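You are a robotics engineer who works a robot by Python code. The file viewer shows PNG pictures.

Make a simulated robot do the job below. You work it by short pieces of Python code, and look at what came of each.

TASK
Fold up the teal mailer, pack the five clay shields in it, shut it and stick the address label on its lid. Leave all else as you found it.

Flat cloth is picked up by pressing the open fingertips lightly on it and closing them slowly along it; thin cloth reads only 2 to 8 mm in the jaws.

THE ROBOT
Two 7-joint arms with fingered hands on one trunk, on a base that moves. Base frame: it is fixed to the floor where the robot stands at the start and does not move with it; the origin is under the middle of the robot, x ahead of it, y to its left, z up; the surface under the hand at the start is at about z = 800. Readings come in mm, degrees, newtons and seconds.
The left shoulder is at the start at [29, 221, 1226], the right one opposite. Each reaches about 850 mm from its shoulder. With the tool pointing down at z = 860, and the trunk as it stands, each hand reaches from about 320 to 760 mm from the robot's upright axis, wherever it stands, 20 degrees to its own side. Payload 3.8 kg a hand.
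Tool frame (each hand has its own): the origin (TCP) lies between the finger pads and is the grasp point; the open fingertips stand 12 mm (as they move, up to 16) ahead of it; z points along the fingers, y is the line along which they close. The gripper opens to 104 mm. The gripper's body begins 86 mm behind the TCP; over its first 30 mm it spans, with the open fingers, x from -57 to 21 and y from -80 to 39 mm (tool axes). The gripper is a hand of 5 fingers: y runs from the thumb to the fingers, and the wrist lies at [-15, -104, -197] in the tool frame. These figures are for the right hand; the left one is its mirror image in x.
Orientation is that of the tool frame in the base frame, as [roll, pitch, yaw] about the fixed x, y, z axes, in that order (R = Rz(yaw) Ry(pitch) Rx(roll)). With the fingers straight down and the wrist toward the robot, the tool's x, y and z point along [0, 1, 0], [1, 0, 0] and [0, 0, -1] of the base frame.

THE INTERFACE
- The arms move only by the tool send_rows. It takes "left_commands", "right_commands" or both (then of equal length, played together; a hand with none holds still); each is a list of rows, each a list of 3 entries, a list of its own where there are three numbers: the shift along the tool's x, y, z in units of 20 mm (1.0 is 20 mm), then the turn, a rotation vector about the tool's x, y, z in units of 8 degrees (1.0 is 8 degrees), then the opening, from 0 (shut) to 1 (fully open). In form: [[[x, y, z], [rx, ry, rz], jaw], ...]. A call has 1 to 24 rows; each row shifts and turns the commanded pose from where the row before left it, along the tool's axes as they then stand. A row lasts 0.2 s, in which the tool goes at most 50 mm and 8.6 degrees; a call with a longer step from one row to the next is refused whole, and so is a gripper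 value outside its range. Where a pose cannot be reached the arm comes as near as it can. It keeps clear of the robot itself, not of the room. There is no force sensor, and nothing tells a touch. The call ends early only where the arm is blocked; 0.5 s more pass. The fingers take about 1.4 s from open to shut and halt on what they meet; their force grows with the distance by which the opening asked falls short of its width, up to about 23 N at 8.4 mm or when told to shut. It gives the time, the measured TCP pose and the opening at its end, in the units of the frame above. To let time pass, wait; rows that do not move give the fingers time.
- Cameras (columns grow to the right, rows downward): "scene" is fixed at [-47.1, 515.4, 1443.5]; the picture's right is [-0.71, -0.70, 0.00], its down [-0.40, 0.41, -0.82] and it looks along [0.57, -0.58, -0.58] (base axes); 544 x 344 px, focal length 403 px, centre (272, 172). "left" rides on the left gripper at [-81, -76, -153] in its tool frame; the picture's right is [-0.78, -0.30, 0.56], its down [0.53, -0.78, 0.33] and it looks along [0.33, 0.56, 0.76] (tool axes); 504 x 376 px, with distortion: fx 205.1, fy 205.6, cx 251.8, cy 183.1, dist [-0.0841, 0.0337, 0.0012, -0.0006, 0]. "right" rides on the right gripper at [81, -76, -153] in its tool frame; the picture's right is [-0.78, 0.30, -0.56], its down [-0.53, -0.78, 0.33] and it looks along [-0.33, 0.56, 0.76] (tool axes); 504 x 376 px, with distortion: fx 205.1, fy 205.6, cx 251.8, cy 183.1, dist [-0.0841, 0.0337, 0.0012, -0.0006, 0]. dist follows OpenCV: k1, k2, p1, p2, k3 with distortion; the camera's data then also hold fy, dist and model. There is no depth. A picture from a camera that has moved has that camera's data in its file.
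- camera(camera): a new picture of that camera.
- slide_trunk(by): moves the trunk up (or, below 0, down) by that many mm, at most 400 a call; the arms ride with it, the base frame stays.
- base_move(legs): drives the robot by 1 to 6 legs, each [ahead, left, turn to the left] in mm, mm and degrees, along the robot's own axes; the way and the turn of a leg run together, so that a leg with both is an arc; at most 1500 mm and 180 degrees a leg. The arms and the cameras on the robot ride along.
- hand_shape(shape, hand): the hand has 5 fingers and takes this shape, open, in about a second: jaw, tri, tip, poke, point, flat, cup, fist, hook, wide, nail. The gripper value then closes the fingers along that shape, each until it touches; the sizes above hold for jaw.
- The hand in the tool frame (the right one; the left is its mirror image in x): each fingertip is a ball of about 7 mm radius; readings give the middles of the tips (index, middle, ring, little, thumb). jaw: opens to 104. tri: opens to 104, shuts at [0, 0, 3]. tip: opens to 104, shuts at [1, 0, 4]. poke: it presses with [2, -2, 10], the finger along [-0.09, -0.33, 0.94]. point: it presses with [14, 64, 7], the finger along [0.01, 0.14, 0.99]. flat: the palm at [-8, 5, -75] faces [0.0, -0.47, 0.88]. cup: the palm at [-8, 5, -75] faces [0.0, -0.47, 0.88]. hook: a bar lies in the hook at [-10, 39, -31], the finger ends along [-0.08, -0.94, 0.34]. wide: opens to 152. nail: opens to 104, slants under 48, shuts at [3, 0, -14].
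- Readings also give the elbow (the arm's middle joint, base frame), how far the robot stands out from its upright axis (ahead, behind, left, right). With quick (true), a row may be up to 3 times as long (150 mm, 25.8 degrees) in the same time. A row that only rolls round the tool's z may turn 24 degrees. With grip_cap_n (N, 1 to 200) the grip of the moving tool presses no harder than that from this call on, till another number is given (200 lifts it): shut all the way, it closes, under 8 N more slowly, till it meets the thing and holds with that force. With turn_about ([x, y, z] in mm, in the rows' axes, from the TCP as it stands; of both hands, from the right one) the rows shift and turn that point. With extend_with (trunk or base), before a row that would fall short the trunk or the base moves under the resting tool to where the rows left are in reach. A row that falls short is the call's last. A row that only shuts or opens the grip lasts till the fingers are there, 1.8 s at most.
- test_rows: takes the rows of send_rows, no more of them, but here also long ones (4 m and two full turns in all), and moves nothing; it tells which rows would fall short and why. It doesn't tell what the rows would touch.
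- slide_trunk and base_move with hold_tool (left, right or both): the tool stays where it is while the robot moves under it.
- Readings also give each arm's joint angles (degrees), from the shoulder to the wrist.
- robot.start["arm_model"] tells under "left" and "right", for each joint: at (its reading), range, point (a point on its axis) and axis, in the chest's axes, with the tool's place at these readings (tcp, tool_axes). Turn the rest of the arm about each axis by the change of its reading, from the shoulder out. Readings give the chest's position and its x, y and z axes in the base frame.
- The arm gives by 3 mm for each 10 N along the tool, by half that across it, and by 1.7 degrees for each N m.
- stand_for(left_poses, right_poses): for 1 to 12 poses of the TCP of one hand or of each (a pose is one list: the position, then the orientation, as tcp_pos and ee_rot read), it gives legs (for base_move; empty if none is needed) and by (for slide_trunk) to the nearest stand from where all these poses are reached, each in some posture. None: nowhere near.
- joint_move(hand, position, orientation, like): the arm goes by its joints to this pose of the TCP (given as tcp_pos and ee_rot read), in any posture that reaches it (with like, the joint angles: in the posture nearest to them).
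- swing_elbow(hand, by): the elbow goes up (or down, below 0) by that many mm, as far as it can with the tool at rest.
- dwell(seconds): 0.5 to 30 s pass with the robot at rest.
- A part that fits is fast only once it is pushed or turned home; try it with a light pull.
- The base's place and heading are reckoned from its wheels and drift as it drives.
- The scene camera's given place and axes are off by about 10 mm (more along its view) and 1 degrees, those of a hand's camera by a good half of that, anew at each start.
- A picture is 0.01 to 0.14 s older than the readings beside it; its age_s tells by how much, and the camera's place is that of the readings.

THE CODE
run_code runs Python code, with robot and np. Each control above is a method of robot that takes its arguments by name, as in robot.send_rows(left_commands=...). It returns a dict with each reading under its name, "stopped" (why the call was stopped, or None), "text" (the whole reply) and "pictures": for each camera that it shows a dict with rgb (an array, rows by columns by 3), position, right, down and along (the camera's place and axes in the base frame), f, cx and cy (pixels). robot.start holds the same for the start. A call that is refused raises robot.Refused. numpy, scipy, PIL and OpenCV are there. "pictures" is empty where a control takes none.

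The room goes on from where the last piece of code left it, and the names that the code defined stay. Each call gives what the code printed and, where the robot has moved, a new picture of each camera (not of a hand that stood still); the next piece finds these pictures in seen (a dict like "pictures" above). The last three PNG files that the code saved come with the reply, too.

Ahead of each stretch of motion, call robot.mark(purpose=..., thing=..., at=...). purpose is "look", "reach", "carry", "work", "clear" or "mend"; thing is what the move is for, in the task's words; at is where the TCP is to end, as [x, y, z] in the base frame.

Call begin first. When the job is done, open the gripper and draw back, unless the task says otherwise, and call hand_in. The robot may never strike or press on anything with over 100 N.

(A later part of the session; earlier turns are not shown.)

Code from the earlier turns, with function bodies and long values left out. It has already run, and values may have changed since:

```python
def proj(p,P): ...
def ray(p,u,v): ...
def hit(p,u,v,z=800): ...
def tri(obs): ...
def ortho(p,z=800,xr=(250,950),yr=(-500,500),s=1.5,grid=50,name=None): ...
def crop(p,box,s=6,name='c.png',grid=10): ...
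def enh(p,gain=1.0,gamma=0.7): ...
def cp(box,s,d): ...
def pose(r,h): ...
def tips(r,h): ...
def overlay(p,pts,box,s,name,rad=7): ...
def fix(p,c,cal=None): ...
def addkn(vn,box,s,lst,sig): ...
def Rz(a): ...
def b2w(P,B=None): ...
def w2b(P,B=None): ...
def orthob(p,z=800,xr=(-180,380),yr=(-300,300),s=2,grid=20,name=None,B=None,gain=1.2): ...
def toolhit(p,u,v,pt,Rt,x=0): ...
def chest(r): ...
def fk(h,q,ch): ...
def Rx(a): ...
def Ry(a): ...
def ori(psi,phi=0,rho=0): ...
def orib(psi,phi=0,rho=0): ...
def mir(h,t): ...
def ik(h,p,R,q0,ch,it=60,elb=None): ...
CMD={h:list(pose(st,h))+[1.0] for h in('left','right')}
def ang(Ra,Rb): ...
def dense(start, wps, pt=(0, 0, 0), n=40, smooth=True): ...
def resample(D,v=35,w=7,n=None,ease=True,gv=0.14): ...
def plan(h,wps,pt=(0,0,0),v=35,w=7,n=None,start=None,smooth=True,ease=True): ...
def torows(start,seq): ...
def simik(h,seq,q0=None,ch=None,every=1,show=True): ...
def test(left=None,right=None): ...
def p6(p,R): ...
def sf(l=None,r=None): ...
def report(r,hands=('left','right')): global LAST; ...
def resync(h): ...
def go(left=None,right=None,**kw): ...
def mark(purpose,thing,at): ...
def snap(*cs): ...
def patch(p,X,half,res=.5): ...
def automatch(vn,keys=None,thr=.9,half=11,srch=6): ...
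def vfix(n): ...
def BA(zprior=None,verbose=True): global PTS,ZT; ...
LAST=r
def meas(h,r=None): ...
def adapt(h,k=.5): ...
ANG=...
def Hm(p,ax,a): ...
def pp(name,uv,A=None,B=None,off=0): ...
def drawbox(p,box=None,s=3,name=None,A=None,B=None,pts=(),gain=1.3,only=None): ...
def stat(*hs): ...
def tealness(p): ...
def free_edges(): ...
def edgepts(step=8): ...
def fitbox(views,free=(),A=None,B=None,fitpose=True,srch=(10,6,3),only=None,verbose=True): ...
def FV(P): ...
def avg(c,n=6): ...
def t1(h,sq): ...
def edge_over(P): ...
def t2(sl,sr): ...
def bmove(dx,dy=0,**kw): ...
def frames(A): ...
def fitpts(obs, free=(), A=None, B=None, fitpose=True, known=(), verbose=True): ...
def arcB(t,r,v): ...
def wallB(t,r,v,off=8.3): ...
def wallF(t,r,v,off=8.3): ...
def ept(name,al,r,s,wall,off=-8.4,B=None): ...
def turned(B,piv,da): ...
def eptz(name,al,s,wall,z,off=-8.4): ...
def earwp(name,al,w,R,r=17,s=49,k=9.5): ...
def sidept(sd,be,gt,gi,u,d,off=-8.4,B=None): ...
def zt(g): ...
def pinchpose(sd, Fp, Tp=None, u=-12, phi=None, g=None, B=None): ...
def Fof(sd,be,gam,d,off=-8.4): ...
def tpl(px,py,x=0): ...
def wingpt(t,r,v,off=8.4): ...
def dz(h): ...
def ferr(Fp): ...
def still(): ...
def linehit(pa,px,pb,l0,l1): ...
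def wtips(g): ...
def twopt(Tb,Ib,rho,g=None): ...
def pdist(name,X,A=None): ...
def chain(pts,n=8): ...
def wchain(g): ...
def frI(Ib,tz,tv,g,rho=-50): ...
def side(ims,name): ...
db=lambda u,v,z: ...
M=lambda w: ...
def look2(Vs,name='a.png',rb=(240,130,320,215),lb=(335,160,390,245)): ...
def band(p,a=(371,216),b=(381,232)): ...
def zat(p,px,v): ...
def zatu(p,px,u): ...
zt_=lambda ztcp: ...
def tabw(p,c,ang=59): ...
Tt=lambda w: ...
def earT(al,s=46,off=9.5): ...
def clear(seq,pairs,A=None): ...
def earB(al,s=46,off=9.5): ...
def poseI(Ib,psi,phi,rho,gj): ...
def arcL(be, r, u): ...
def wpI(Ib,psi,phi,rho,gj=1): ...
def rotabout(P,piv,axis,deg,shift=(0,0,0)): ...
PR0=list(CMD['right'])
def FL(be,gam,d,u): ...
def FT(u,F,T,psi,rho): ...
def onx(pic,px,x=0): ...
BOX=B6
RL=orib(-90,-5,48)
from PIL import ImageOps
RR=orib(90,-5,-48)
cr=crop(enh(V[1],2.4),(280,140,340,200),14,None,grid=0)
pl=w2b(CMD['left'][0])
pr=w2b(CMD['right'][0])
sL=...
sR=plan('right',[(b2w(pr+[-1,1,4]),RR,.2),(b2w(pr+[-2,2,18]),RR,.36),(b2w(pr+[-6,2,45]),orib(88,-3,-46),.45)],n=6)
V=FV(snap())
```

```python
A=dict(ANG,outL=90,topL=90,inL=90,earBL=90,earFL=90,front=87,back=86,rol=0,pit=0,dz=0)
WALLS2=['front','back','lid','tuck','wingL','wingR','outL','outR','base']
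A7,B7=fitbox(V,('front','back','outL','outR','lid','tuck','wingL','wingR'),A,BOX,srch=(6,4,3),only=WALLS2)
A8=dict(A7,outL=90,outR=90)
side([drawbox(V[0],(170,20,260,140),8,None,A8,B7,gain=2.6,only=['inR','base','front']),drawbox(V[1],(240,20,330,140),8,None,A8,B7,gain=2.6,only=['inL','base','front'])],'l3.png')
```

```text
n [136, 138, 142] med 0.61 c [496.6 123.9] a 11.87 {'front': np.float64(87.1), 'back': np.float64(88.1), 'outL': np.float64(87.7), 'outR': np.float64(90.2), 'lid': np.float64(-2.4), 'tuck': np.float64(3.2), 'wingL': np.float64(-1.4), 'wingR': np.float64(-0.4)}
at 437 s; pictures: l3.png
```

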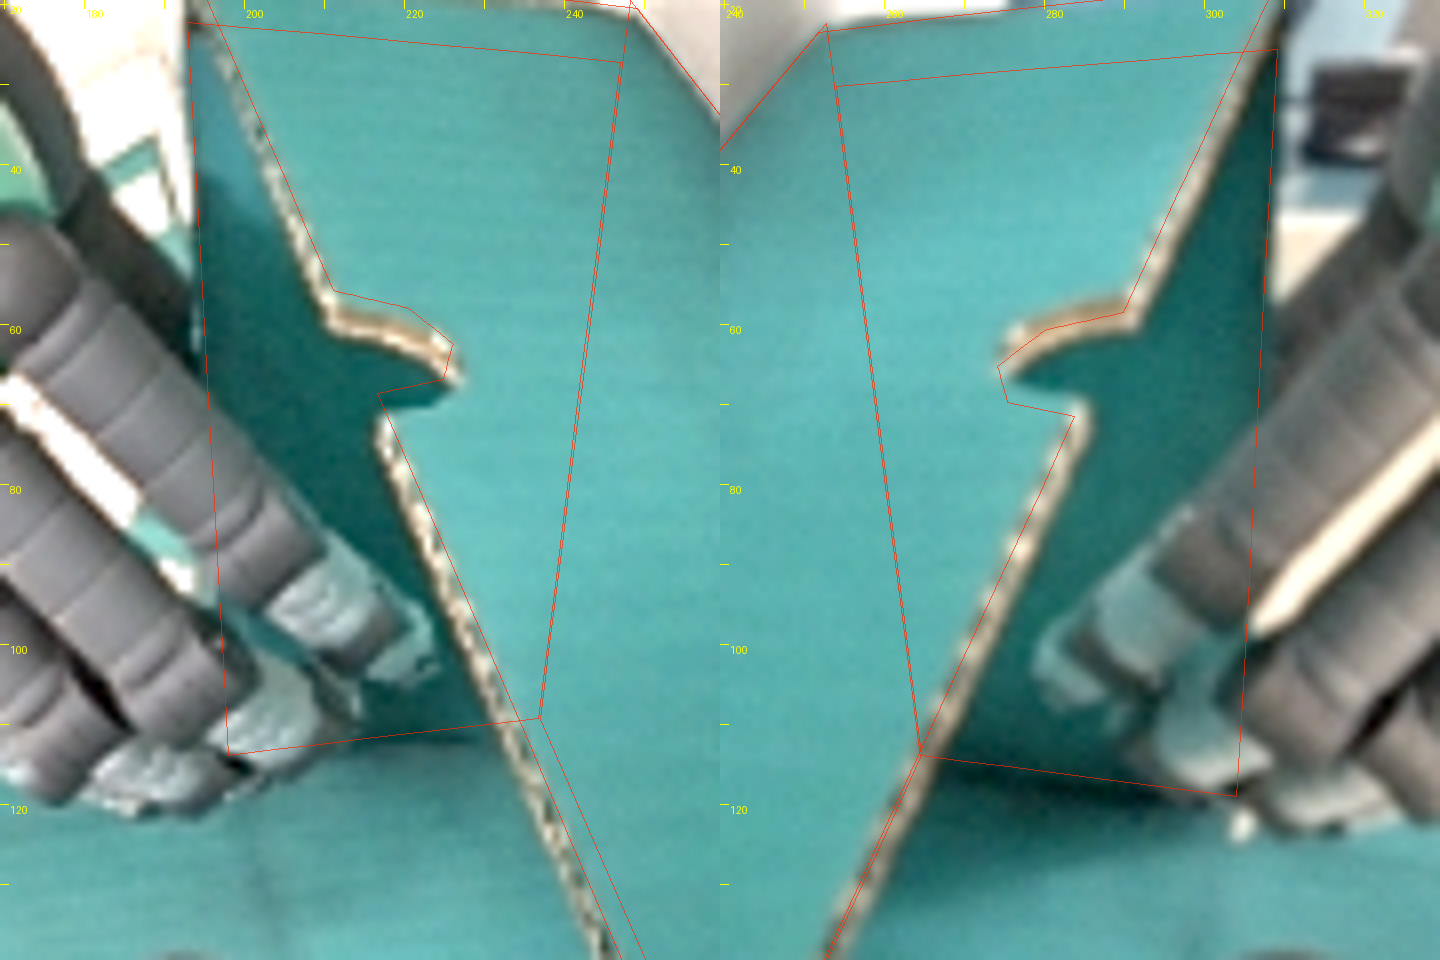

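```python
BOX=B7; ANG=dict(A7,outL=89,outR=90)
def boxd(X,lo,hi):
    X=np.atleast_2d(X); return np.linalg.norm(np.maximum(np.maximum(lo-X,X-hi),0),axis=1)
OVc=np.array([470,412,0]); OVR=Rz(7)
def oven_d(X): return boxd((np.atleast_2d(X)-OVc)@OVR,np.array([-22,0,800]),np.array([230,350,1027]))
def disp_d(X): return boxd((np.atleast_2d(X)-np.array([535,-380,0]))@Rz(6.5),np.array([-28,-125,800]),np.array([106,0,870]))
LIDP=['lid','tuck','wingL','wingR']
def armclear(h,seq,panels=LIDP,every=1,A=None):
    q=np.array(LAST[h+'_joint angles']); ch=chest(LAST); sx=1 if h=='right' else -1
    for i,(p,R,g) in enumerate(seq):
        q,e,pts=ik(h,p,R,q,ch)
        T=lambda L:p+chain(np.array(L,float)*[sx,1,1])@R.T
        parts={'fore':(chain([pts[3],pts[5]],16),38),'wrist':(T([(-15,-104,-197),(-15,-50,-120)]),42),'cam':(T([(81,-76,-153),(81,-76,-170),(15,-100,-185)]),24),'body':(T([(-35,10,-90),(0,10,-90),(0,-40,-100),(-35,-30,-100)]),25),'fing':(T([(6,7+52*g,3),(8,25+22*g,-36),(10,29,-78),(-45,29,-70),(-43,10+47*g,-12)]),9),'th':(T([(0,-8-52*g,2),(0,-39,-51)]),12)}
        out={}
        for k,(X,r_) in parts.items():
            d={n:pdist(n,X,A).min() for n in panels}; d['oven']=oven_d(X).min(); d['disp']=disp_d(X).min()
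            n=min(d,key=d.get); out[k]=(int(d[n]-r_),n)
        if i%every==0 or i==len(seq)-1: print(i,p.round(),'e%.1f'%e,'q',q.round(),sorted([(v,k) for k,v in out.items()])[:3])
gw=lambda g:.687*g
wL=[(b2w((5,108,900)),orib(-80,0,34),gw(.55)),(np.array([490,300,950]),ori(-45,0,12),gw(.7)),(np.array([600,335,962]),ori(-25,0,0),gw(.8)),(np.array([700,320,935]),ori(-5,0,0),gw(.9)),(np.array([735,298,868]),ori(4,0,0),gw(1))]
sL=plan('left',wL,v=38,w=7.5)
armclear('left',sL)
wR=[(b2w((5,-108,902)),orib(82,0,-32),.6),(np.array([530,-70,915]),ori(75,0,-12),.8),(np.array([541,-154,868]),ori(58,0,0),1)]
sR=plan('right',wR,v=30,w=6)
armclear('right',sR,every=2)
t2(sL,sR)
```

```text
0 [486. 230. 867.] e0.0 q [ -8.  58.  -6. 131.  43. -42. -46.] [((24, 'lid'), 'fing'), ((51, 'wingL'), 'th'), ((72, 'lid'), 'body')]
1 [480. 230. 893.] e0.0 q [ -4.  60.  -4. 133.  51. -50. -41.] [((27, 'lid'), 'fing'), ((57, 'wingL'), 'th'), ((70, 'lid'), 'body')]
2 [480. 234. 910.] e0.0 q [  0.  60.  -3. 133.  55. -57. -35.] [((23, 'lid'), 'fing'), ((60, 'wingL'), 'th'), ((61, 'lid'), 'body')]
3 [481. 249. 925.] e0.0 q [  3.  60.  -0. 131.  59. -61. -31.] [((15, 'wingL'), 'fing'), ((52, 'tuck'), 'body'), ((60, 'wingL'), 'th')]
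4 [483. 269. 936.] e0.0 q [  5.  61.   2. 129.  64. -65. -27.] [((6, 'wingL'), 'fing'), ((49, 'tuck'), 'body'), ((60, 'wingL'), 'th')]
5 [487. 289. 945.] e0.0 q [  7.  62.   4. 125.  68. -69. -24.] [((-3, 'wingL'), 'fing'), ((54, 'wingL'), 'body'), ((59, 'oven'), 'wrist')]
6 [492. 303. 951.] e0.0 q [ 11.  62.   3. 121.  70. -72. -19.] [((8, 'wingL'), 'fing'), ((47, 'oven'), 'wrist'), ((57, 'wingL'), 'body')]
7 [518. 318. 957.] e0.0 q [ 20.  61.  -3. 114.  70. -73. -16.] [((-8, 'wingL'), 'fing'), ((39, 'oven'), 'wrist'), ((45, 'oven'), 'body')]
8 [553. 328. 960.] e0.0 q [ 31.  58. -10. 105.  69. -75. -13.] [((29, 'wingL'), 'fing'), ((35, 'oven'), 'wrist'), ((38, 'oven'), 'body')]
9 [588. 334. 962.] e0.0 q [ 40.  53. -16.  96.  66. -77. -11.] [((33, 'oven'), 'body'), ((34, 'oven'), 'wrist'), ((49, 'wingL'), 'th')]
10 [625. 334. 960.] e0.0 q [ 48.  47. -20.  88.  60. -77.  -7.] [((36, 'oven'), 'body'), ((38, 'oven'), 'wrist'), ((53, 'oven'), 'fore')]
11 [660. 329. 952.] e0.0 q [ 53.  42. -24.  80.  53. -76.  -3.] [((41, 'oven'), 'body'), ((42, 'oven'), 'fore'), ((44, 'oven'), 'wrist')]
12 [692. 322. 940.] e0.0 q [ 58.  37. -27.  72.  45. -73.   3.] [((38, 'oven'), 'fore'), ((44, 'tuck'), 'cam'), ((50, 'oven'), 'body')]
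13 [716. 313. 917.] e0.0 q [ 60.  32. -30.  65.  40. -69.   8.] [((40, 'oven'), 'fore'), ((58, 'tuck'), 'cam'), ((64, 'oven'), 'body')]
14 [731. 303. 885.] e0.0 q [ 60.  28. -32.  59.  35. -65.  12.] [((46, 'oven'), 'fore'), ((67, 'tuck'), 'cam'), ((74, 'tuck'), 'wrist')]
15 [735. 298. 868.] e0.0 q [ 60.  27. -32.  56.  33. -63.  14.] [((46, 'tuck'), 'fore'), ((66, 'tuck'), 'wrist'), ((68, 'tuck'), 'cam')]
0 [531.  28. 865.] e0.0 q [ 62.  39. -79. 110.  43. -38. -35.] [((23, 'lid'), 'fing'), ((50, 'wingR'), 'th'), ((72, 'lid'), 'body')]
2 [524.  20. 901.] e0.0 q [ 69.  39. -76. 111.  59. -47. -34.] [((25, 'lid'), 'fing'), ((59, 'wingR'), 'th'), ((65, 'lid'), 'body')]
4 [525.  -7. 910.] e0.0 q [ 70.  42. -73. 110.  65. -52. -28.] [((20, 'wingR'), 'fing'), ((57, 'wingR'), 'body'), ((75, 'wingR'), 'th')]
6 [529. -52. 915.] e0.0 q [ 70.  46. -71. 109.  73. -55. -25.] [((17, 'wingR'), 'fing'), ((57, 'wingR'), 'body'), ((106, 'wingR'), 'wrist')]
8 [533. -97. 909.] e0.0 q [ 69.  51. -69. 106.  79. -56. -22.] [((43, 'wingR'), 'fing'), ((76, 'wingR'), 'body'), ((128, 'wingR'), 'wrist')]
10 [ 539. -143.  877.] e0.0 q [ 65.  55. -68. 102.  83. -54. -21.] [((88, 'wingR'), 'fing'), ((111, 'wingR'), 'body'), ((157, 'wingR'), 'wrist')]
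11 [ 541. -154.  868.] e0.0 q [ 64.  56. -68. 101.  84. -53. -21.] [((98, 'wingR'), 'fing'), ((119, 'wingR'), 'body'), ((164, 'disp'), 'th')]
16 ['every row is in reach']
at 437 s; pictures: scene
```

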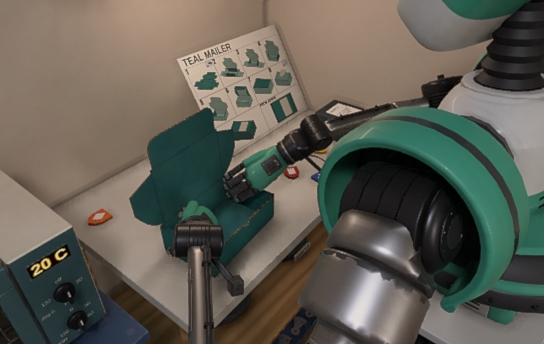

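```python
wL=[(b2w((0,110,900)),orib(-78,0,34),gw(.55)),(np.array([452,292,940]),ori(-38,3,12),gw(.6)),(np.array([520,338,975]),ori(-16,5,0),gw(.65)),(np.array([620,336,972]),ori(-12,5,0),gw(.75)),(np.array([705,320,935]),ori(-3,2,0),gw(.9)),(np.array([735,298,868]),ori(4,0,0),gw(1))]
sL=plan('left',wL,v=38,w=7.5)
armclear('left',sL+[(np.array([738,297,z]),ori(4),.4) for z in (830,794)])
print({j:np.round(x['range']) for j,x in enumerate(robot.start['arm_model']['left']['joints'])} if 'joints' in robot.start['arm_model']['left'] else robot.start['arm_model']['left'])
t2(sL[::2]+[(np.array([738,297,z]),ori(4),.4) for z in (830,794)],None)
```

```text
0 [486. 230. 866.] e0.0 q [ -8.  58.  -6. 131.  42. -42. -46.] [((25, 'lid'), 'fing'), ((51, 'wingL'), 'th'), ((73, 'lid'), 'body')]
1 [477. 231. 891.] e0.0 q [ -6.  59.  -3. 134.  48. -50. -40.] [((29, 'lid'), 'fing'), ((60, 'wingL'), 'th'), ((73, 'lid'), 'body')]
2 [471. 233. 906.] e0.0 q [ -4.  58.  -1. 135.  51. -56. -34.] [((31, 'lid'), 'fing'), ((69, 'wingL'), 'th'), ((71, 'lid'), 'body')]
3 [465. 242. 916.] e0.0 q [ -5.  58.   3. 136.  52. -60. -28.] [((33, 'wingL'), 'fing'), ((70, 'lid'), 'body'), ((77, 'wingL'), 'th')]
4 [459. 256. 923.] e0.0 q [ -6.  58.   8. 136.  55. -63. -23.] [((33, 'wingL'), 'fing'), ((71, 'wingL'), 'body'), ((84, 'wingL'), 'th')]
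5 [455. 271. 929.] e0.0 q [ -8.  57.  13. 135.  58. -66. -19.] [((32, 'wingL'), 'fing'), ((71, 'wingL'), 'body'), ((82, 'oven'), 'wrist')]
6 [452. 287. 937.] e0.0 q [ -8.  56.  16. 134.  61. -70. -15.] [((33, 'wingL'), 'fing'), ((68, 'oven'), 'wrist'), ((69, 'oven'), 'body')]
7 [455. 301. 947.] e0.0 q [ -6.  56.  19. 132.  63. -72. -11.] [((38, 'wingL'), 'fing'), ((52, 'oven'), 'body'), ((56, 'oven'), 'wrist')]
8 [472. 318. 960.] e0.0 q [ -2.  57.  18. 128.  64. -73.  -6.] [((36, 'wingL'), 'fing'), ((37, 'oven'), 'body'), ((41, 'oven'), 'wrist')]
9 [497. 333. 971.] e0.0 q [  5.  59.  13. 122.  64. -73.  -0.] [((21, 'wingL'), 'fing'), ((31, 'oven'), 'body'), ((33, 'oven'), 'wrist')]
10 [524. 338. 975.] e0.0 q [ 14.  60.   6. 117.  63. -73.   6.] [((24, 'wingL'), 'fing'), ((30, 'oven'), 'body'), ((34, 'oven'), 'wrist')]
11 [560. 338. 974.] e0.0 q [ 27.  59.  -6. 109.  61. -72.   7.] [((33, 'oven'), 'body'), ((37, 'oven'), 'wrist'), ((43, 'oven'), 'fing')]
12 [596. 337. 973.] e0.0 q [ 37.  54. -14. 102.  57. -73.   6.] [((36, 'oven'), 'body'), ((40, 'oven'), 'wrist'), ((44, 'wingL'), 'th')]
13 [631. 335. 971.] e0.0 q [ 45.  49. -19.  93.  53. -73.   5.] [((40, 'oven'), 'body'), ((44, 'oven'), 'wrist'), ((52, 'oven'), 'fing')]
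14 [665. 330. 960.] e0.0 q [ 51.  43. -24.  84.  48. -73.   6.] [((43, 'oven'), 'body'), ((43, 'tuck'), 'cam'), ((46, 'oven'), 'fore')]
15 [696. 323. 943.] e0.0 q [ 56.  38. -27.  75.  43. -71.   7.] [((38, 'oven'), 'fore'), ((44, 'tuck'), 'cam'), ((51, 'oven'), 'body')]
16 [718. 313. 917.] e0.0 q [ 59.  32. -30.  66.  39. -68.  10.] [((39, 'oven'), 'fore'), ((57, 'tuck'), 'cam'), ((64, 'oven'), 'body')]
17 [731. 303. 885.] e0.0 q [ 60.  28. -32.  59.  35. -65.  13.] [((45, 'oven'), 'fore'), ((67, 'tuck'), 'cam'), ((73, 'tuck'), 'wrist')]
18 [735. 298. 868.] e0.0 q [ 60.  27. -33.  56.  33. -63.  14.] [((46, 'tuck'), 'fore'), ((66, 'tuck'), 'wrist'), ((68, 'tuck'), 'cam')]
19 [738 297 830] e0.0 q [ 59.  24. -33.  51.  32. -57.  13.] [((21, 'wingL'), 'fore'), ((63, 'wingL'), 'wrist'), ((71, 'tuck'), 'cam')]
20 [738 297 794] e0.0 q [ 59.  22. -34.  45.  32. -52.  12.] [((-4, 'wingL'), 'fore'), ((51, 'wingL'), 'wrist'), ((68, 'wingL'), 'cam')]
{'at': [56.16, 15.18, -29.88, 91.17, 20.71, -97.06, 29.34], 'range': [[-66.0, 170.0], [-23.0, 147.0], [-147.0, 147.0], [2.0, 144.0], [-164.0, 164.0], [-115.0, 115.0], [-172.0, 172.0]], 'point': [[39.7, 152.2, 0.2], [39.7, 221.2, 0.2], [110.0, 244.1, -46.8], [291.3, 283.4, -137.5], [375.7, 239.9, -83.9], [503.8, 131.5, 63.0], [539.8, 131.5, 21.4]], 'axis': [[0.0, -1.0, 0.0001], [0.5567, 0.0001, 0.8307], [-0.8017, -0.2618, 0.5373], [-0.0887, -0.8369, -0.5402], [-0.5746, 0.486, -0.6585], [-0.3707, -0.8719, -0.32], [-0.6535, 0.0, 0.7569]], 'slides': [False, False, False, False, False, False, False], 'tcp': [621.2, 116.4, -126.9], 'tool_axes': [[-0.0002, 1.0, -0.0002], [0.9978, 0.0002, 0.0664], [0.0664, -0.0002, -0.9978]]}
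12 ['every row is in reach']
at 437 s; pictures: scene
```

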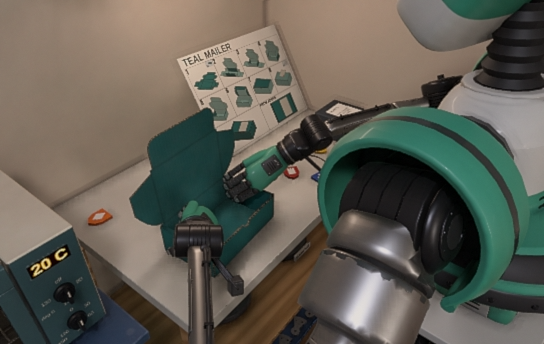

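```python
wL[-3:]=[(np.array([620,334,972]),ori(-10,5,-2),gw(.75)),(np.array([705,318,935]),ori(-2,2,-7),gw(.9)),(np.array([736,303,862]),ori(5,0,-10),gw(1))]
sL=plan('left',wL,v=40,w=8)
armclear('left',sL[-6:]+[(np.array([738,297,z]),ori(5,0,-10),.4) for z in (830,794)])
wR=[(b2w((2,-108,902)),orib(82,0,-32),.6),(np.array([522,-72,912]),ori(75,0,-12),.8),(np.array([540,-154,862]),ori(58,0,0),1)]
sR=plan('right',wR,n=len(sL)-2)
mark('reach','clay shields (red and orange)',sR[-1][0])
r=go(sL,sR)
for h in ('right','left'):
    r=robot.hand_shape(shape='nail',hand=h); CMD[h][2]=1
report(r)
V=FV(snap())
```

```text
0 [626. 333. 971.] e0.0 q [ 40.  39.  -7.  94.  46. -80.   1.] [((38, 'oven'), 'body'), ((42, 'oven'), 'wrist'), ((49, 'oven'), 'fing')]
1 [663. 328. 961.] e0.0 q [ 47.  35. -11.  84.  43. -78.   2.] [((38, 'oven'), 'fore'), ((39, 'oven'), 'body'), ((43, 'oven'), 'wrist')]
2 [695. 321. 943.] e0.0 q [ 53.  31. -14.  73.  40. -75.   3.] [((32, 'oven'), 'fore'), ((42, 'oven'), 'body'), ((44, 'oven'), 'wrist')]
3 [719. 313. 915.] e0.0 q [ 56.  27. -16.  64.  37. -70.   4.] [((32, 'oven'), 'fore'), ((48, 'oven'), 'wrist'), ((51, 'oven'), 'body')]
4 [733. 306. 880.] e0.0 q [ 57.  24. -17.  56.  35. -65.   6.] [((35, 'oven'), 'fore'), ((49, 'oven'), 'wrist'), ((59, 'oven'), 'body')]
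5 [736. 303. 862.] e0.0 q [ 57.  23. -17.  53.  34. -62.   7.] [((39, 'oven'), 'fore'), ((49, 'oven'), 'wrist'), ((62, 'oven'), 'body')]
6 [738 297 830] e0.0 q [ 56.  21. -18.  48.  34. -58.   5.] [((25, 'wingL'), 'fore'), ((52, 'oven'), 'wrist'), ((68, 'oven'), 'body')]
7 [738 297 794] e0.0 q [ 56.  19. -18.  42.  34. -52.   2.] [((5, 'wingL'), 'fore'), ((52, 'oven'), 'wrist'), ((68, 'oven'), 'body')]
left t 441.3 tcp [736.8 304.1 863.8] err [0.8 1.1 1.8] rot [ 0.  -0.2  0. ] gap 98.1 q [ 58.  27. -25.  54.  40. -60.  10.] elb [ 301.  339. 1028.]
right t 441.3 tcp [ 539.3 -155.2  860.4] err [-0.7 -1.2 -1.6] rot [-0.2 -0.1 -0. ] gap 99.8 q [ 62.  56. -67. 101.  83. -53. -21.] elb [ 235. -448. 1081.]
["left joints allow a turn about the tool's z of: [30.0, -60.0]", "right joints allow a turn about the tool's z of: [180.0, -150.0]"]
left t 443.3 tcp [735.9 303.6 863.6] err [-0.1  0.6  1.6] rot [-0.1 -0.1  0. ] gap 98.0 q [ 58.  27. -25.  54.  40. -60.  10.] elb [ 301.  339. 1028.]
right t 443.3 tcp [ 539.4 -155.   860.4] err [-0.6 -1.  -1.6] rot [-0.2 -0.1 -0. ] gap 97.5 q [ 62.  56. -67. 101.  83. -53. -21.] elb [ 235. -448. 1081.]
at 445 s; pictures: scene, right, left
```

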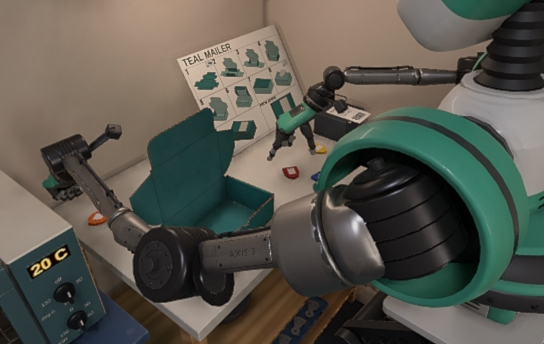

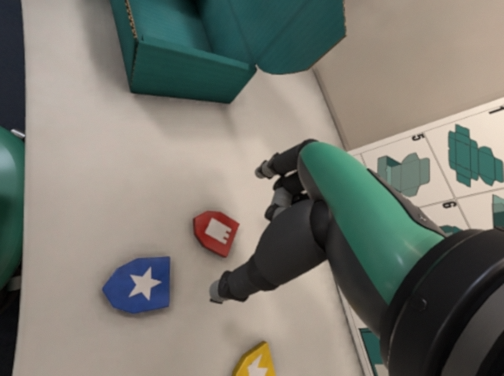

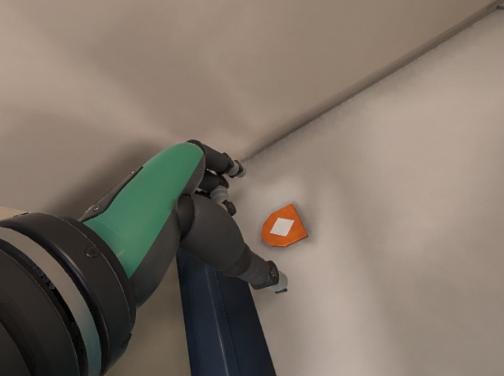

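```python
print(LAST['right_fingertips'],LAST['left_fingertips'])
side([crop(enh(V[1],1.6),(90,190,290,376),5,None),crop(enh(V[0],1.8),(220,150,330,300),6,None)],'l3.png')
crop(enh(V[2],1.8),(140,150,340,260),6,'s3.png')
```

```text
[[-0.1, 58.0, 1.5], [-9.4, -2.5, -47.8], [-25.8, -7.8, -54.6], [-36.9, -8.2, -61.0], [0.0, -59.3, 0.7]] [[0.8, 57.8, 1.7], [8.8, -2.8, -41.5], [25.1, -7.3, -49.6], [36.6, -9.9, -55.7], [0.3, -60.5, 1.2]]
at 445 s; pictures: l3.png, s3.png
```

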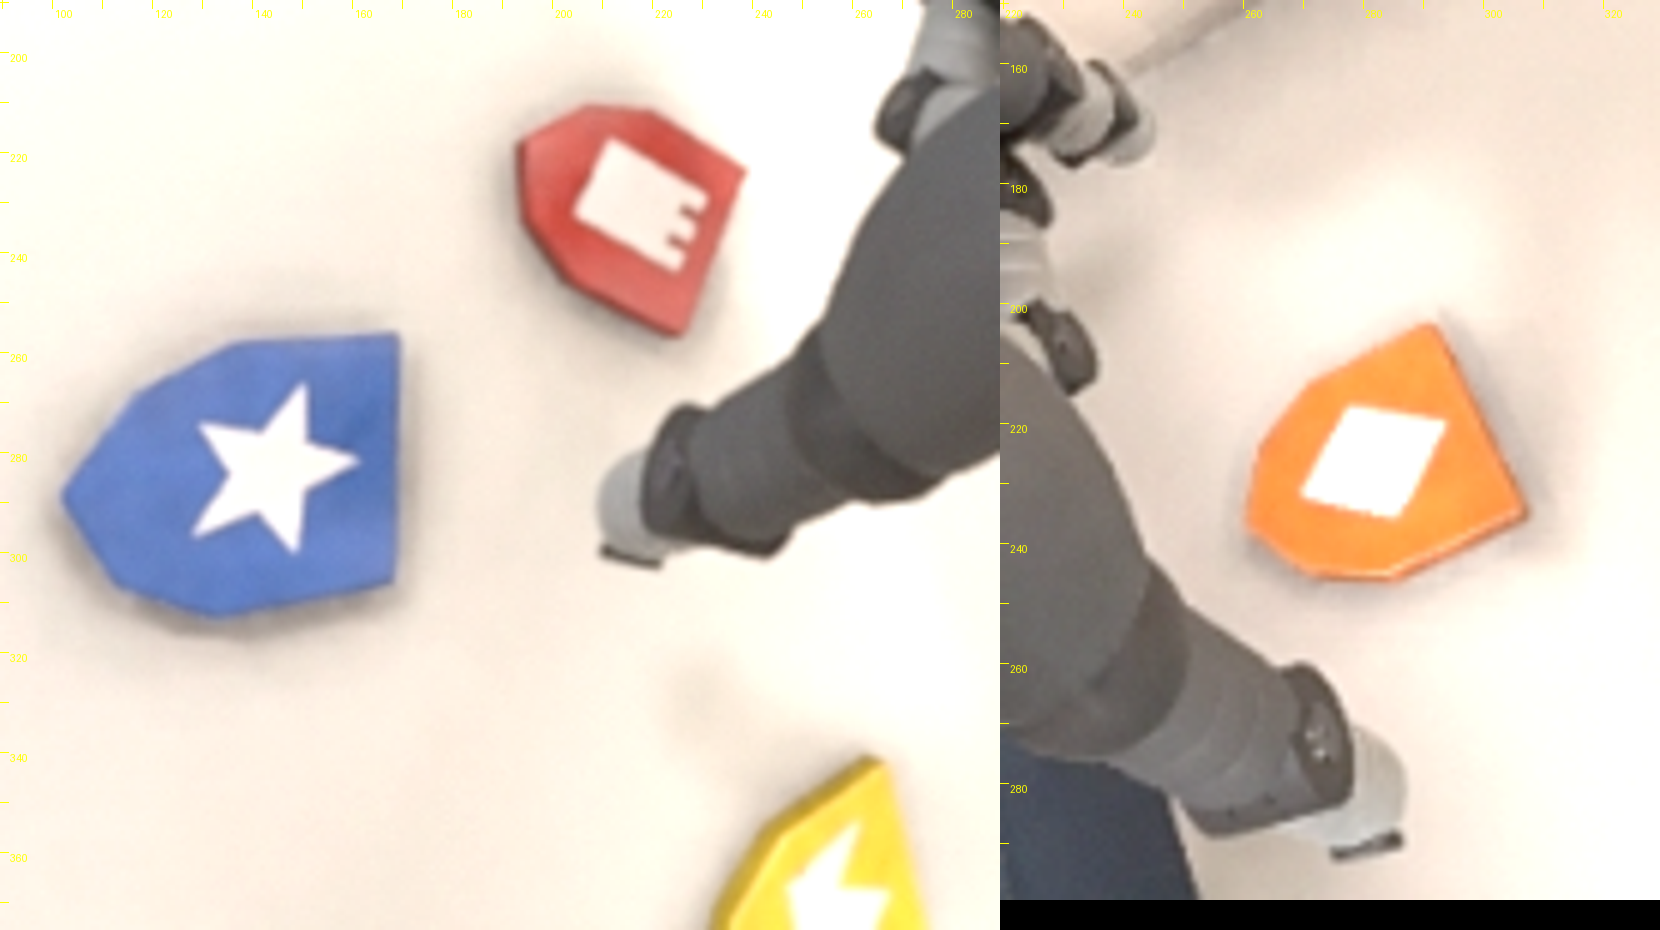

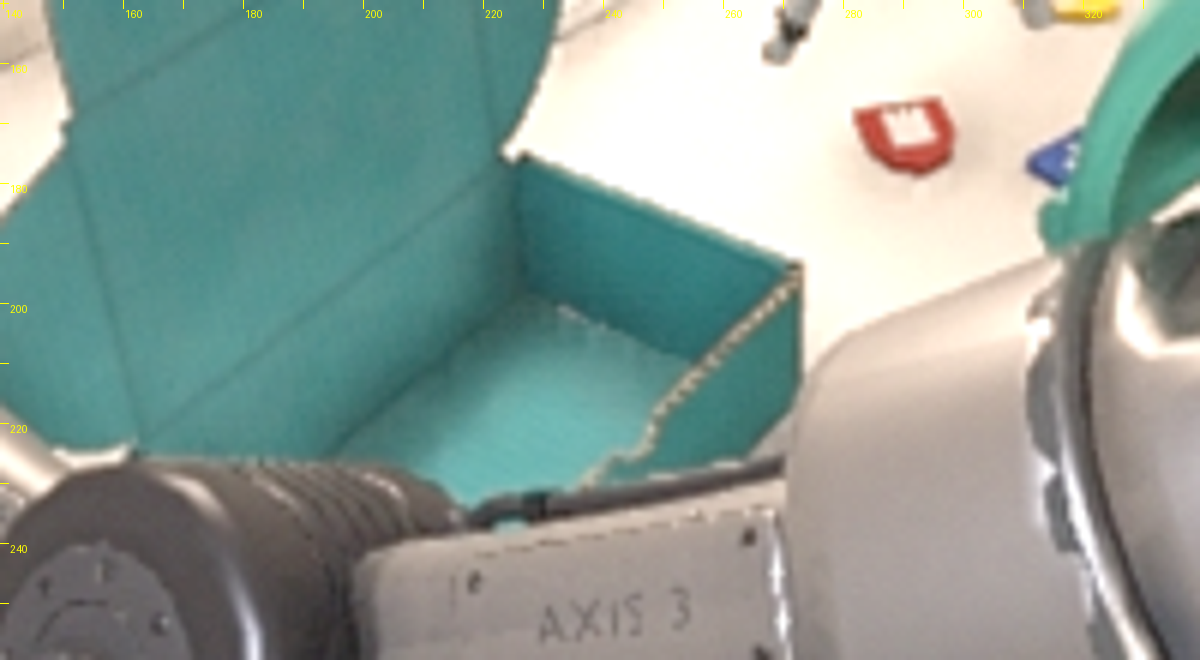

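```python
def shield(p,c1,c2,tip,z=806.5,d=19):
    a,b,t=[hit(p,*q,z) for q in (c1,c2,tip)]
    m=(a+b)/2; e=(b-a)/np.linalg.norm(b-a); n=np.array([-e[1],e[0],0]); n*=np.sign(n@(t-m))
    n2=(t-m)/np.linalg.norm(t-m); nn=n+n2; nn/=np.linalg.norm(nn)
    g=m+d*nn; ad=np.degrees(np.arctan2(nn[1],nn[0]))
    print('w %.1f len %.1f'%(np.linalg.norm(b-a),np.linalg.norm(t-m)),'grasp',g.round(1),'tipdir %.1f'%ad,'(%.1f)'%np.degrees(np.arctan2(n[1],n[0])))
    return g,ad
SH={}
SH['red']=shield(V[1],(238.3,223.5),(226,255.7),(194,217.5))
SH['blue']=shield(V[1],(168.8,256),(168,306),(101.2,288.3))
SH['orange']=shield(V[0],(291,203),(306.3,234),(259.8,236))
# thickness from the red one's tip edge and the yellow one's corner
print(hit(V[1],192.3,218.5,800).round(1),hit(V[1],194,217.5,806.5).round(1))
print(hit(V[1],262.5,340.3,800).round(1),[hit(V[1],266.3,342,z).round(1) for z in (805,806,807,808)])
print(tri([(V[1],238.3,223.5),(V[2],281.5,167.3)]),tri([(V[1],226,255.7),(V[2],295.5,165.5)]))
```

```text
w 39.3 len 49.8 grasp [ 541.4 -155.1  806.5] tipdir 148.0 (147.8)
w 41.7 len 50.2 grasp [ 467.7 -192.9  806.5] tipdir 175.7 (175.9)
w 40.6 len 50.0 grasp [736.9 292.8 806.5] tipdir 95.1 (95.8)
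[ 515.7 -138.7  800. ] [ 515.2 -138.9  806.5]
[ 582.2 -277.   800. ] [array([ 583.4, -277.9,  805. ]), array([ 582.7, -277.4,  806. ]), array([ 582. , -276.9,  807. ]), array([ 581.3, -276.4,  808. ])]
(array([ 568.70233934, -148.34518841,  806.58205137]), [0.6422139376156307, 0.6422139376158313]) (array([ 547.36620557, -181.65264455,  806.79257363]), [0.41689547910390334, 0.41689547910368635])
at 445 s; pictures: none, as the robot has not moved
```

```python
NP=np.array([0,0,-13.])
def npose(xy,z,psi,rho=0,g=.5,phi=0):
    R=ori(psi,phi,rho); return (np.array([xy[0],xy[1],z])-R@NP,R,g)
sR=plan('right',[npose(SH['red'][0],835,58),npose(SH['red'][0],819,58)],n=5)
sL=plan('left',[npose(SH['orange'][0],835,5.3,-10),npose(SH['orange'][0],819,5.3,-10)],n=5)
armclear('left',sL[-1:])
mark('reach','clay shields (red and orange)',sR[-1][0])
r=go(sL,sR)
print(LAST['right_fingertips'],LAST['left_fingertips']); print(tips(LAST,'right')[[0,4]].round(1),tips(LAST,'left')[[0,4]].round(1))
V=FV(snap())
side([crop(enh(V[1],1.5),(170,120,340,290),5,None),crop(enh(V[0],1.8),(160,120,330,290),5,None)],'l3.png')
```

```text
0 [737. 291. 806.] e0.0 q [ 57.  23. -27.  46.  39. -52.   9.] [((10, 'wingL'), 'fore'), ((57, 'wingL'), 'wrist'), ((71, 'wingL'), 'cam')]
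left t 447.1 tcp [738.5 291.9 806.8] err [1.4 1.3 0.6] rot [-0.1 -0.   0.1] gap 54.7 q [ 56.  23. -26.  47.  39. -53.   9.] elb [ 300.  321. 1016.]
right t 447.1 tcp [ 541.  -155.4  805.5] err [-0.4 -0.3 -0.5] rot [-0.2 -0.1  0.1] gap 53.6 q [ 59.  54. -70.  96.  82. -47. -24.] elb [ 234. -440. 1062.]
["left joints allow a turn about the tool's z of: [20.0, -60.0]", "right joints allow a turn about the tool's z of: [180.0, -150.0]"]
[[0.6, 29.1, -10.4], [-9.5, -3.7, -47.6], [-24.5, -6.6, -55.9], [-36.2, -7.6, -62.5], [0.0, -31.2, -9.7]] [[0.2, 30.6, -8.9], [9.4, -3.4, -47.7], [25.0, -6.7, -56.7], [35.8, -7.7, -63.0], [0.1, -31.2, -9.5]]
[[ 555.8 -130.3  815.8]
 [ 524.5 -181.9  815.3]] [[768.8 296.5 815.5]
 [707.3 290.7 816.1]]
at 447 s; pictures: scene, right, left, l3.png
```

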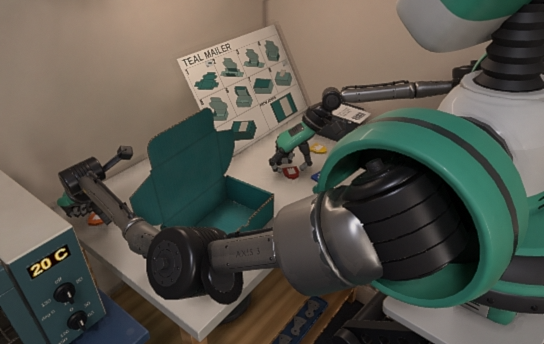

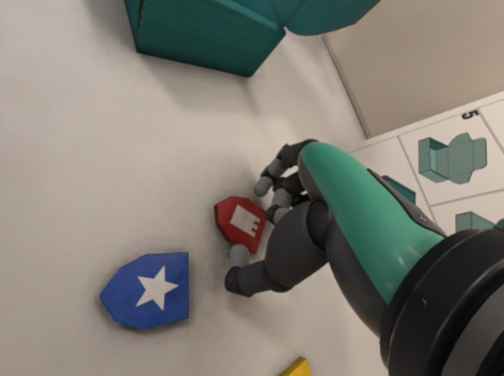

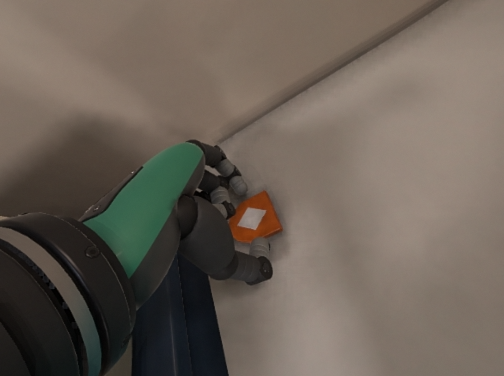

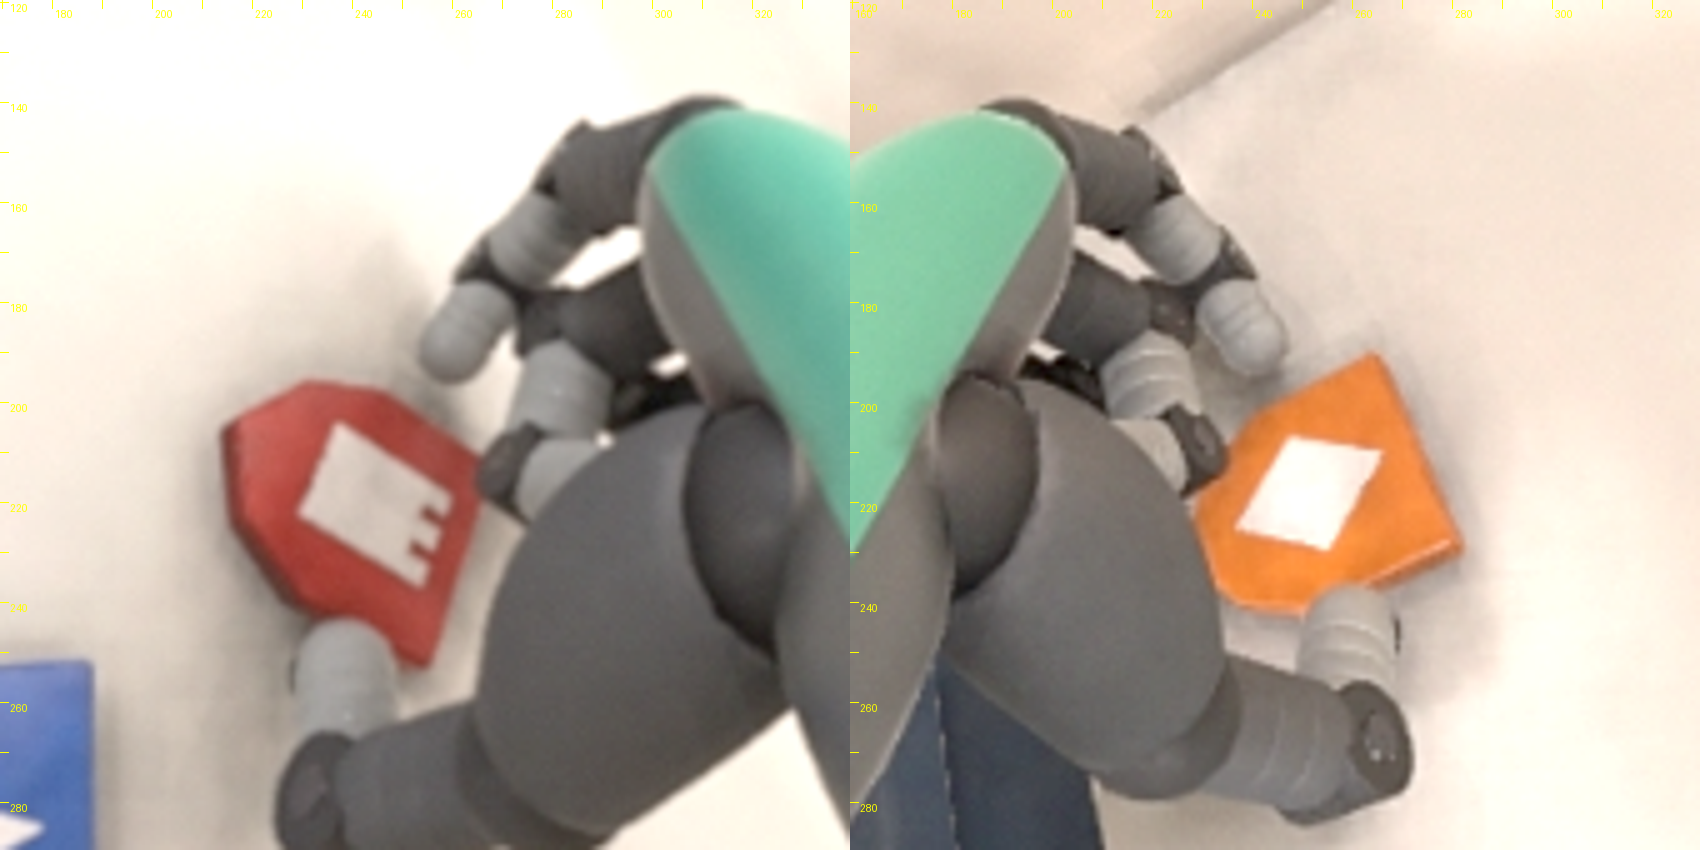

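```python
def intool(h,pic,pxs,z=806.5):
    p_,R_=meas(h); return np.array([R_.T@(hit(pic,*q,z)-p_) for q in pxs]).round(1)
print(intool('right',V[1],[(246,197.5),(264,211),(255.5,252),(216.5,204.5)]))
print(intool('left',V[0],[(264.5,190),(241,202.5),(281,227),(262,236.5)]))
for h,pic,px in (('right',V[1],[(259.8,189),(238,253)]),('left',V[0],[(239.5,187.5),(259.5,246)])):
    T=tips(LAST,h)[[0,4]]; print(proj(pic,T).round(1),px)
    p_,R_=meas(h); print([(R_.T@(hit(pic,*q,t[2])-p_)).round(1) for q,t in zip(px,T)])
print(intool('right',V[1],[(188,252)]), hit(V[1],188,252,806.5),hit(V[1],189,319,806.5),hit(V[1],100,297,806.5))
p_,R_=meas('right')
for n,px,x in (('thIP',(236,281),0),('thMCP',(280,274),0),('idxDIP',(268,175),2),('idxPIP',(287,153),5),('midPIP',(278,185),-10),('midDIP',(274,212),-10)):
    d=R_.T@ray(V[1],*px); o=R_.T@(V[1]['position']-p_); print(n,(o+d*(x-o[0])/d[0]).round(1))
```

```text
[[  5.2  20.8  -1.1]
 [-17.6  19.4  -1. ]
 [-21.8 -20.   -0.9]
 [ 28.   -0.7  -1.1]]
[[-21.   19.    4.2]
 [  5.4  19.   -0.5]
 [-22.  -21.6   4.4]
 [ -3.3 -21.9   1. ]]
[[259.2 190.7]
 [237.4 254. ]] [(259.8, 189), (238, 253)]
[array([ -0.6,  31. , -10.4]), array([ -1.4, -30.4,  -9.7])]
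[[236.8 186.9]
 [255.6 245.6]] [(239.5, 187.5), (259.5, 246)]
[array([-2.5, 29.5, -8.3]), array([ -3.2, -31.8,  -8.8])]
[[ 32.4 -44.1  -1. ]] [ 489.21781546 -175.04763611  806.5       ] [ 486.44404402 -217.70087379  806.5       ] [ 437.59801354 -192.70559594  806.5       ]
thIP [  0.  -51.6 -23. ]
thMCP [  0.  -46.3 -65.2]
idxDIP [  2.   41.  -21.6]
idxPIP [  5.   51.6 -46.7]
midPIP [-10.   36.8 -23.7]
midDIP [-10.    6.7 -29.2]
at 447 s; pictures: none, as the robot has not moved
```

```python
def dn(h,dzs,g): 
    p_,R_,_=CMD[h]; return [(p_+[0,0,z],R_,g) for z in dzs]
mark('reach','clay shields (red and orange)',CMD['right'][0]-[0,0,13])
r=go(dn('left',(-5,-10,-13.5),.46),dn('right',(-5,-10,-12.5),.46)); print(dz('left'),dz('right'),tips(LAST,'right')[[0,4]].round(1),tips(LAST,'left')[[0,4]].round(1),LAST['right_fingertips'],LAST['left_fingertips'])
V=FV(snap())
side([crop(enh(V[1],1.5),(170,120,340,290),5,None),crop(enh(V[0],1.8),(160,120,330,290),5,None)],'l3.png')
```

```text
left t 448.2 tcp [738.2 290.5 795.1] err [ 1.1 -0.1  2.4] rot [-0.1 -0.   0.1] gap 48.0 q [ 57.  22. -26.  44.  39. -51.   8.] elb [ 303.  320. 1017.]
right t 448.2 tcp [ 541.1 -155.3  794.5] err [-0.3 -0.2  1. ] rot [-0.2 -0.2 -0. ] gap 48.4 q [ 58.  53. -70.  95.  81. -46. -25.] elb [ 235. -441. 1058.]
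["left joints allow a turn about the tool's z of: [20.0, -50.0]", "right joints allow a turn about the tool's z of: [180.0, -150.0]"]
1.9021840542437758 0.5004823744919804 [[ 556.4 -128.   808.7]
 [ 523.  -182.2  809.1]] [[768.8 295.5 808.7]
 [706.6 288.3 809.2]] [[1.4, 31.2, -14.3], [-9.1, -3.7, -46.5], [-24.9, -7.2, -56.2], [-36.8, -8.0, -61.4], [1.0, -32.4, -14.5]] [[-0.3, 30.9, -13.8], [9.5, -3.5, -46.5], [25.0, -6.7, -56.7], [36.1, -7.4, -62.3], [-1.7, -31.7, -14.0]]
at 448 s; pictures: scene, right, left, l3.png
```

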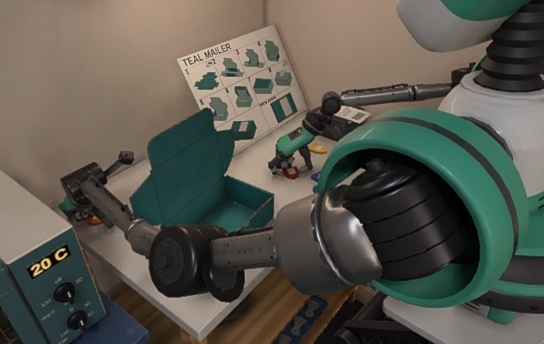

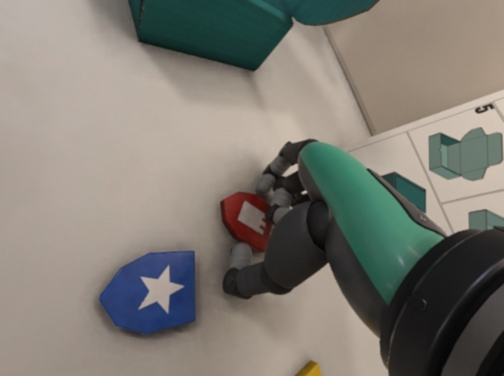

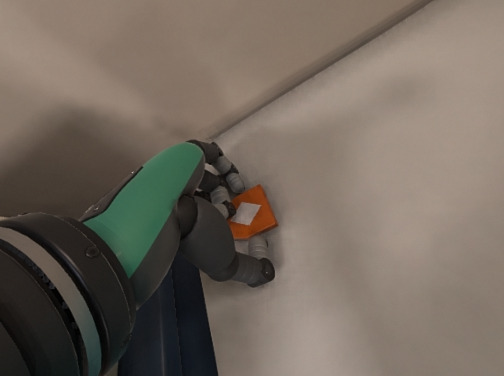

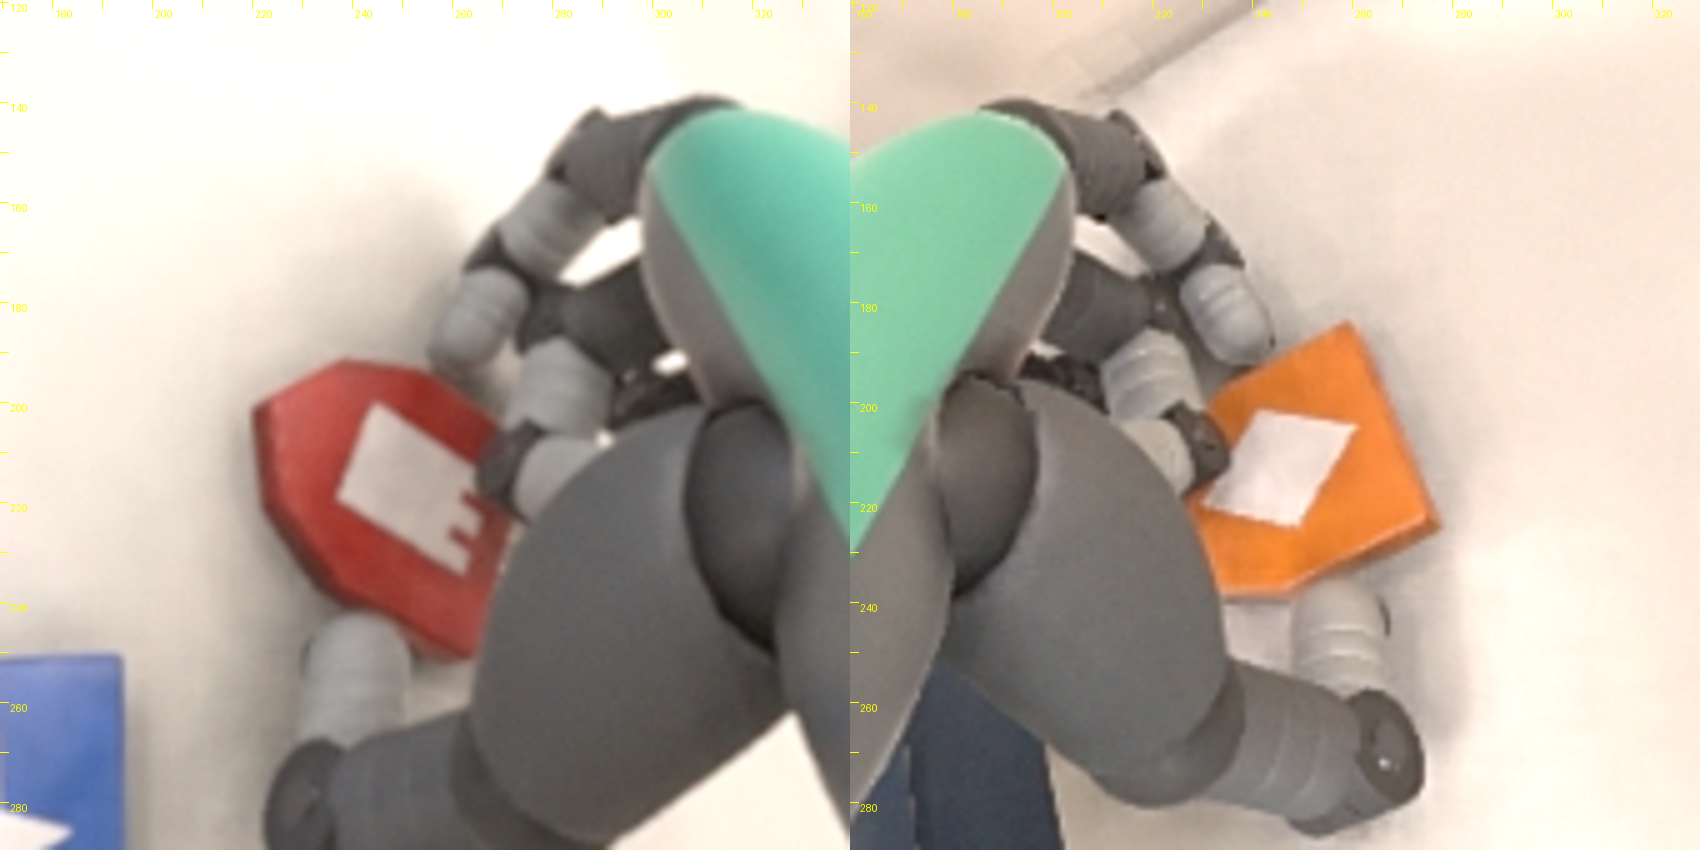

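```python
r=go(dn('left',(0,),0),dn('right',(-1,),0),grip_cap_n=5); print(LAST['right_fingertips'][::4],LAST['left_fingertips'][::4])
mark('carry','clay shields (red and orange)',CMD['right'][0]+[0,0,30])
r=go(dn('left',(6,14,22,32),0),dn('right',(6,14,22,32),0)); print(LAST['right_fingertips'][::4],LAST['left_fingertips'][::4])
V=FV(snap())
side([crop(enh(V[1],1.5),(170,120,340,290),5,None),crop(enh(V[0],1.8),(160,120,330,290),5,None)],'l3.png')
```

```text
left t 448.9 tcp [737.2 290.4 794. ] err [ 0.1 -0.2  1.3] rot [-0.1 -0.   0.1] gap 40.0 q [ 56.  22. -26.  44.  39. -51.   8.] elb [ 302.  322. 1017.]
right t 448.9 tcp [ 541.4 -155.6  792.9] err [-0.  -0.5  0.4] rot [-0.2 -0.3 -0. ] gap 41.0 q [ 58.  53. -70.  95.  81. -46. -25.] elb [ 234. -436. 1057.]
["left joints allow a turn about the tool's z of: [20.0, -50.0]", "right joints allow a turn about the tool's z of: [180.0, -140.0]"]
[[0.3, 27.2, -13.7], [0.6, -28.5, -15.7]] [[-0.9, 26.1, -14.3], [-1.3, -27.9, -15.1]]
left t 450.1 tcp [736.7 290.5 826.4] err [-0.4 -0.1  1.7] rot [-0.   0.   0.1] gap 37.9 q [ 56.  24. -26.  50.  38. -56.  10.] elb [ 300.  327. 1019.]
right t 450.1 tcp [ 542.3 -156.3  824.2] err [ 0.9 -1.2 -0.3] rot [-0.2 -0.2 -0. ] gap 38.0 q [ 60.  54. -69.  98.  82. -49. -23.] elb [ 230. -443. 1064.]
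["left joints allow a turn about the tool's z of: [30.0, -60.0]", "right joints allow a turn about the tool's z of: [180.0, -150.0]"]
[[2.0, 25.5, -14.2], [0.3, -26.4, -15.2]] [[-1.6, 26.6, -14.4], [-0.9, -27.2, -14.4]]
at 450 s; pictures: scene, right, left, l3.png
```

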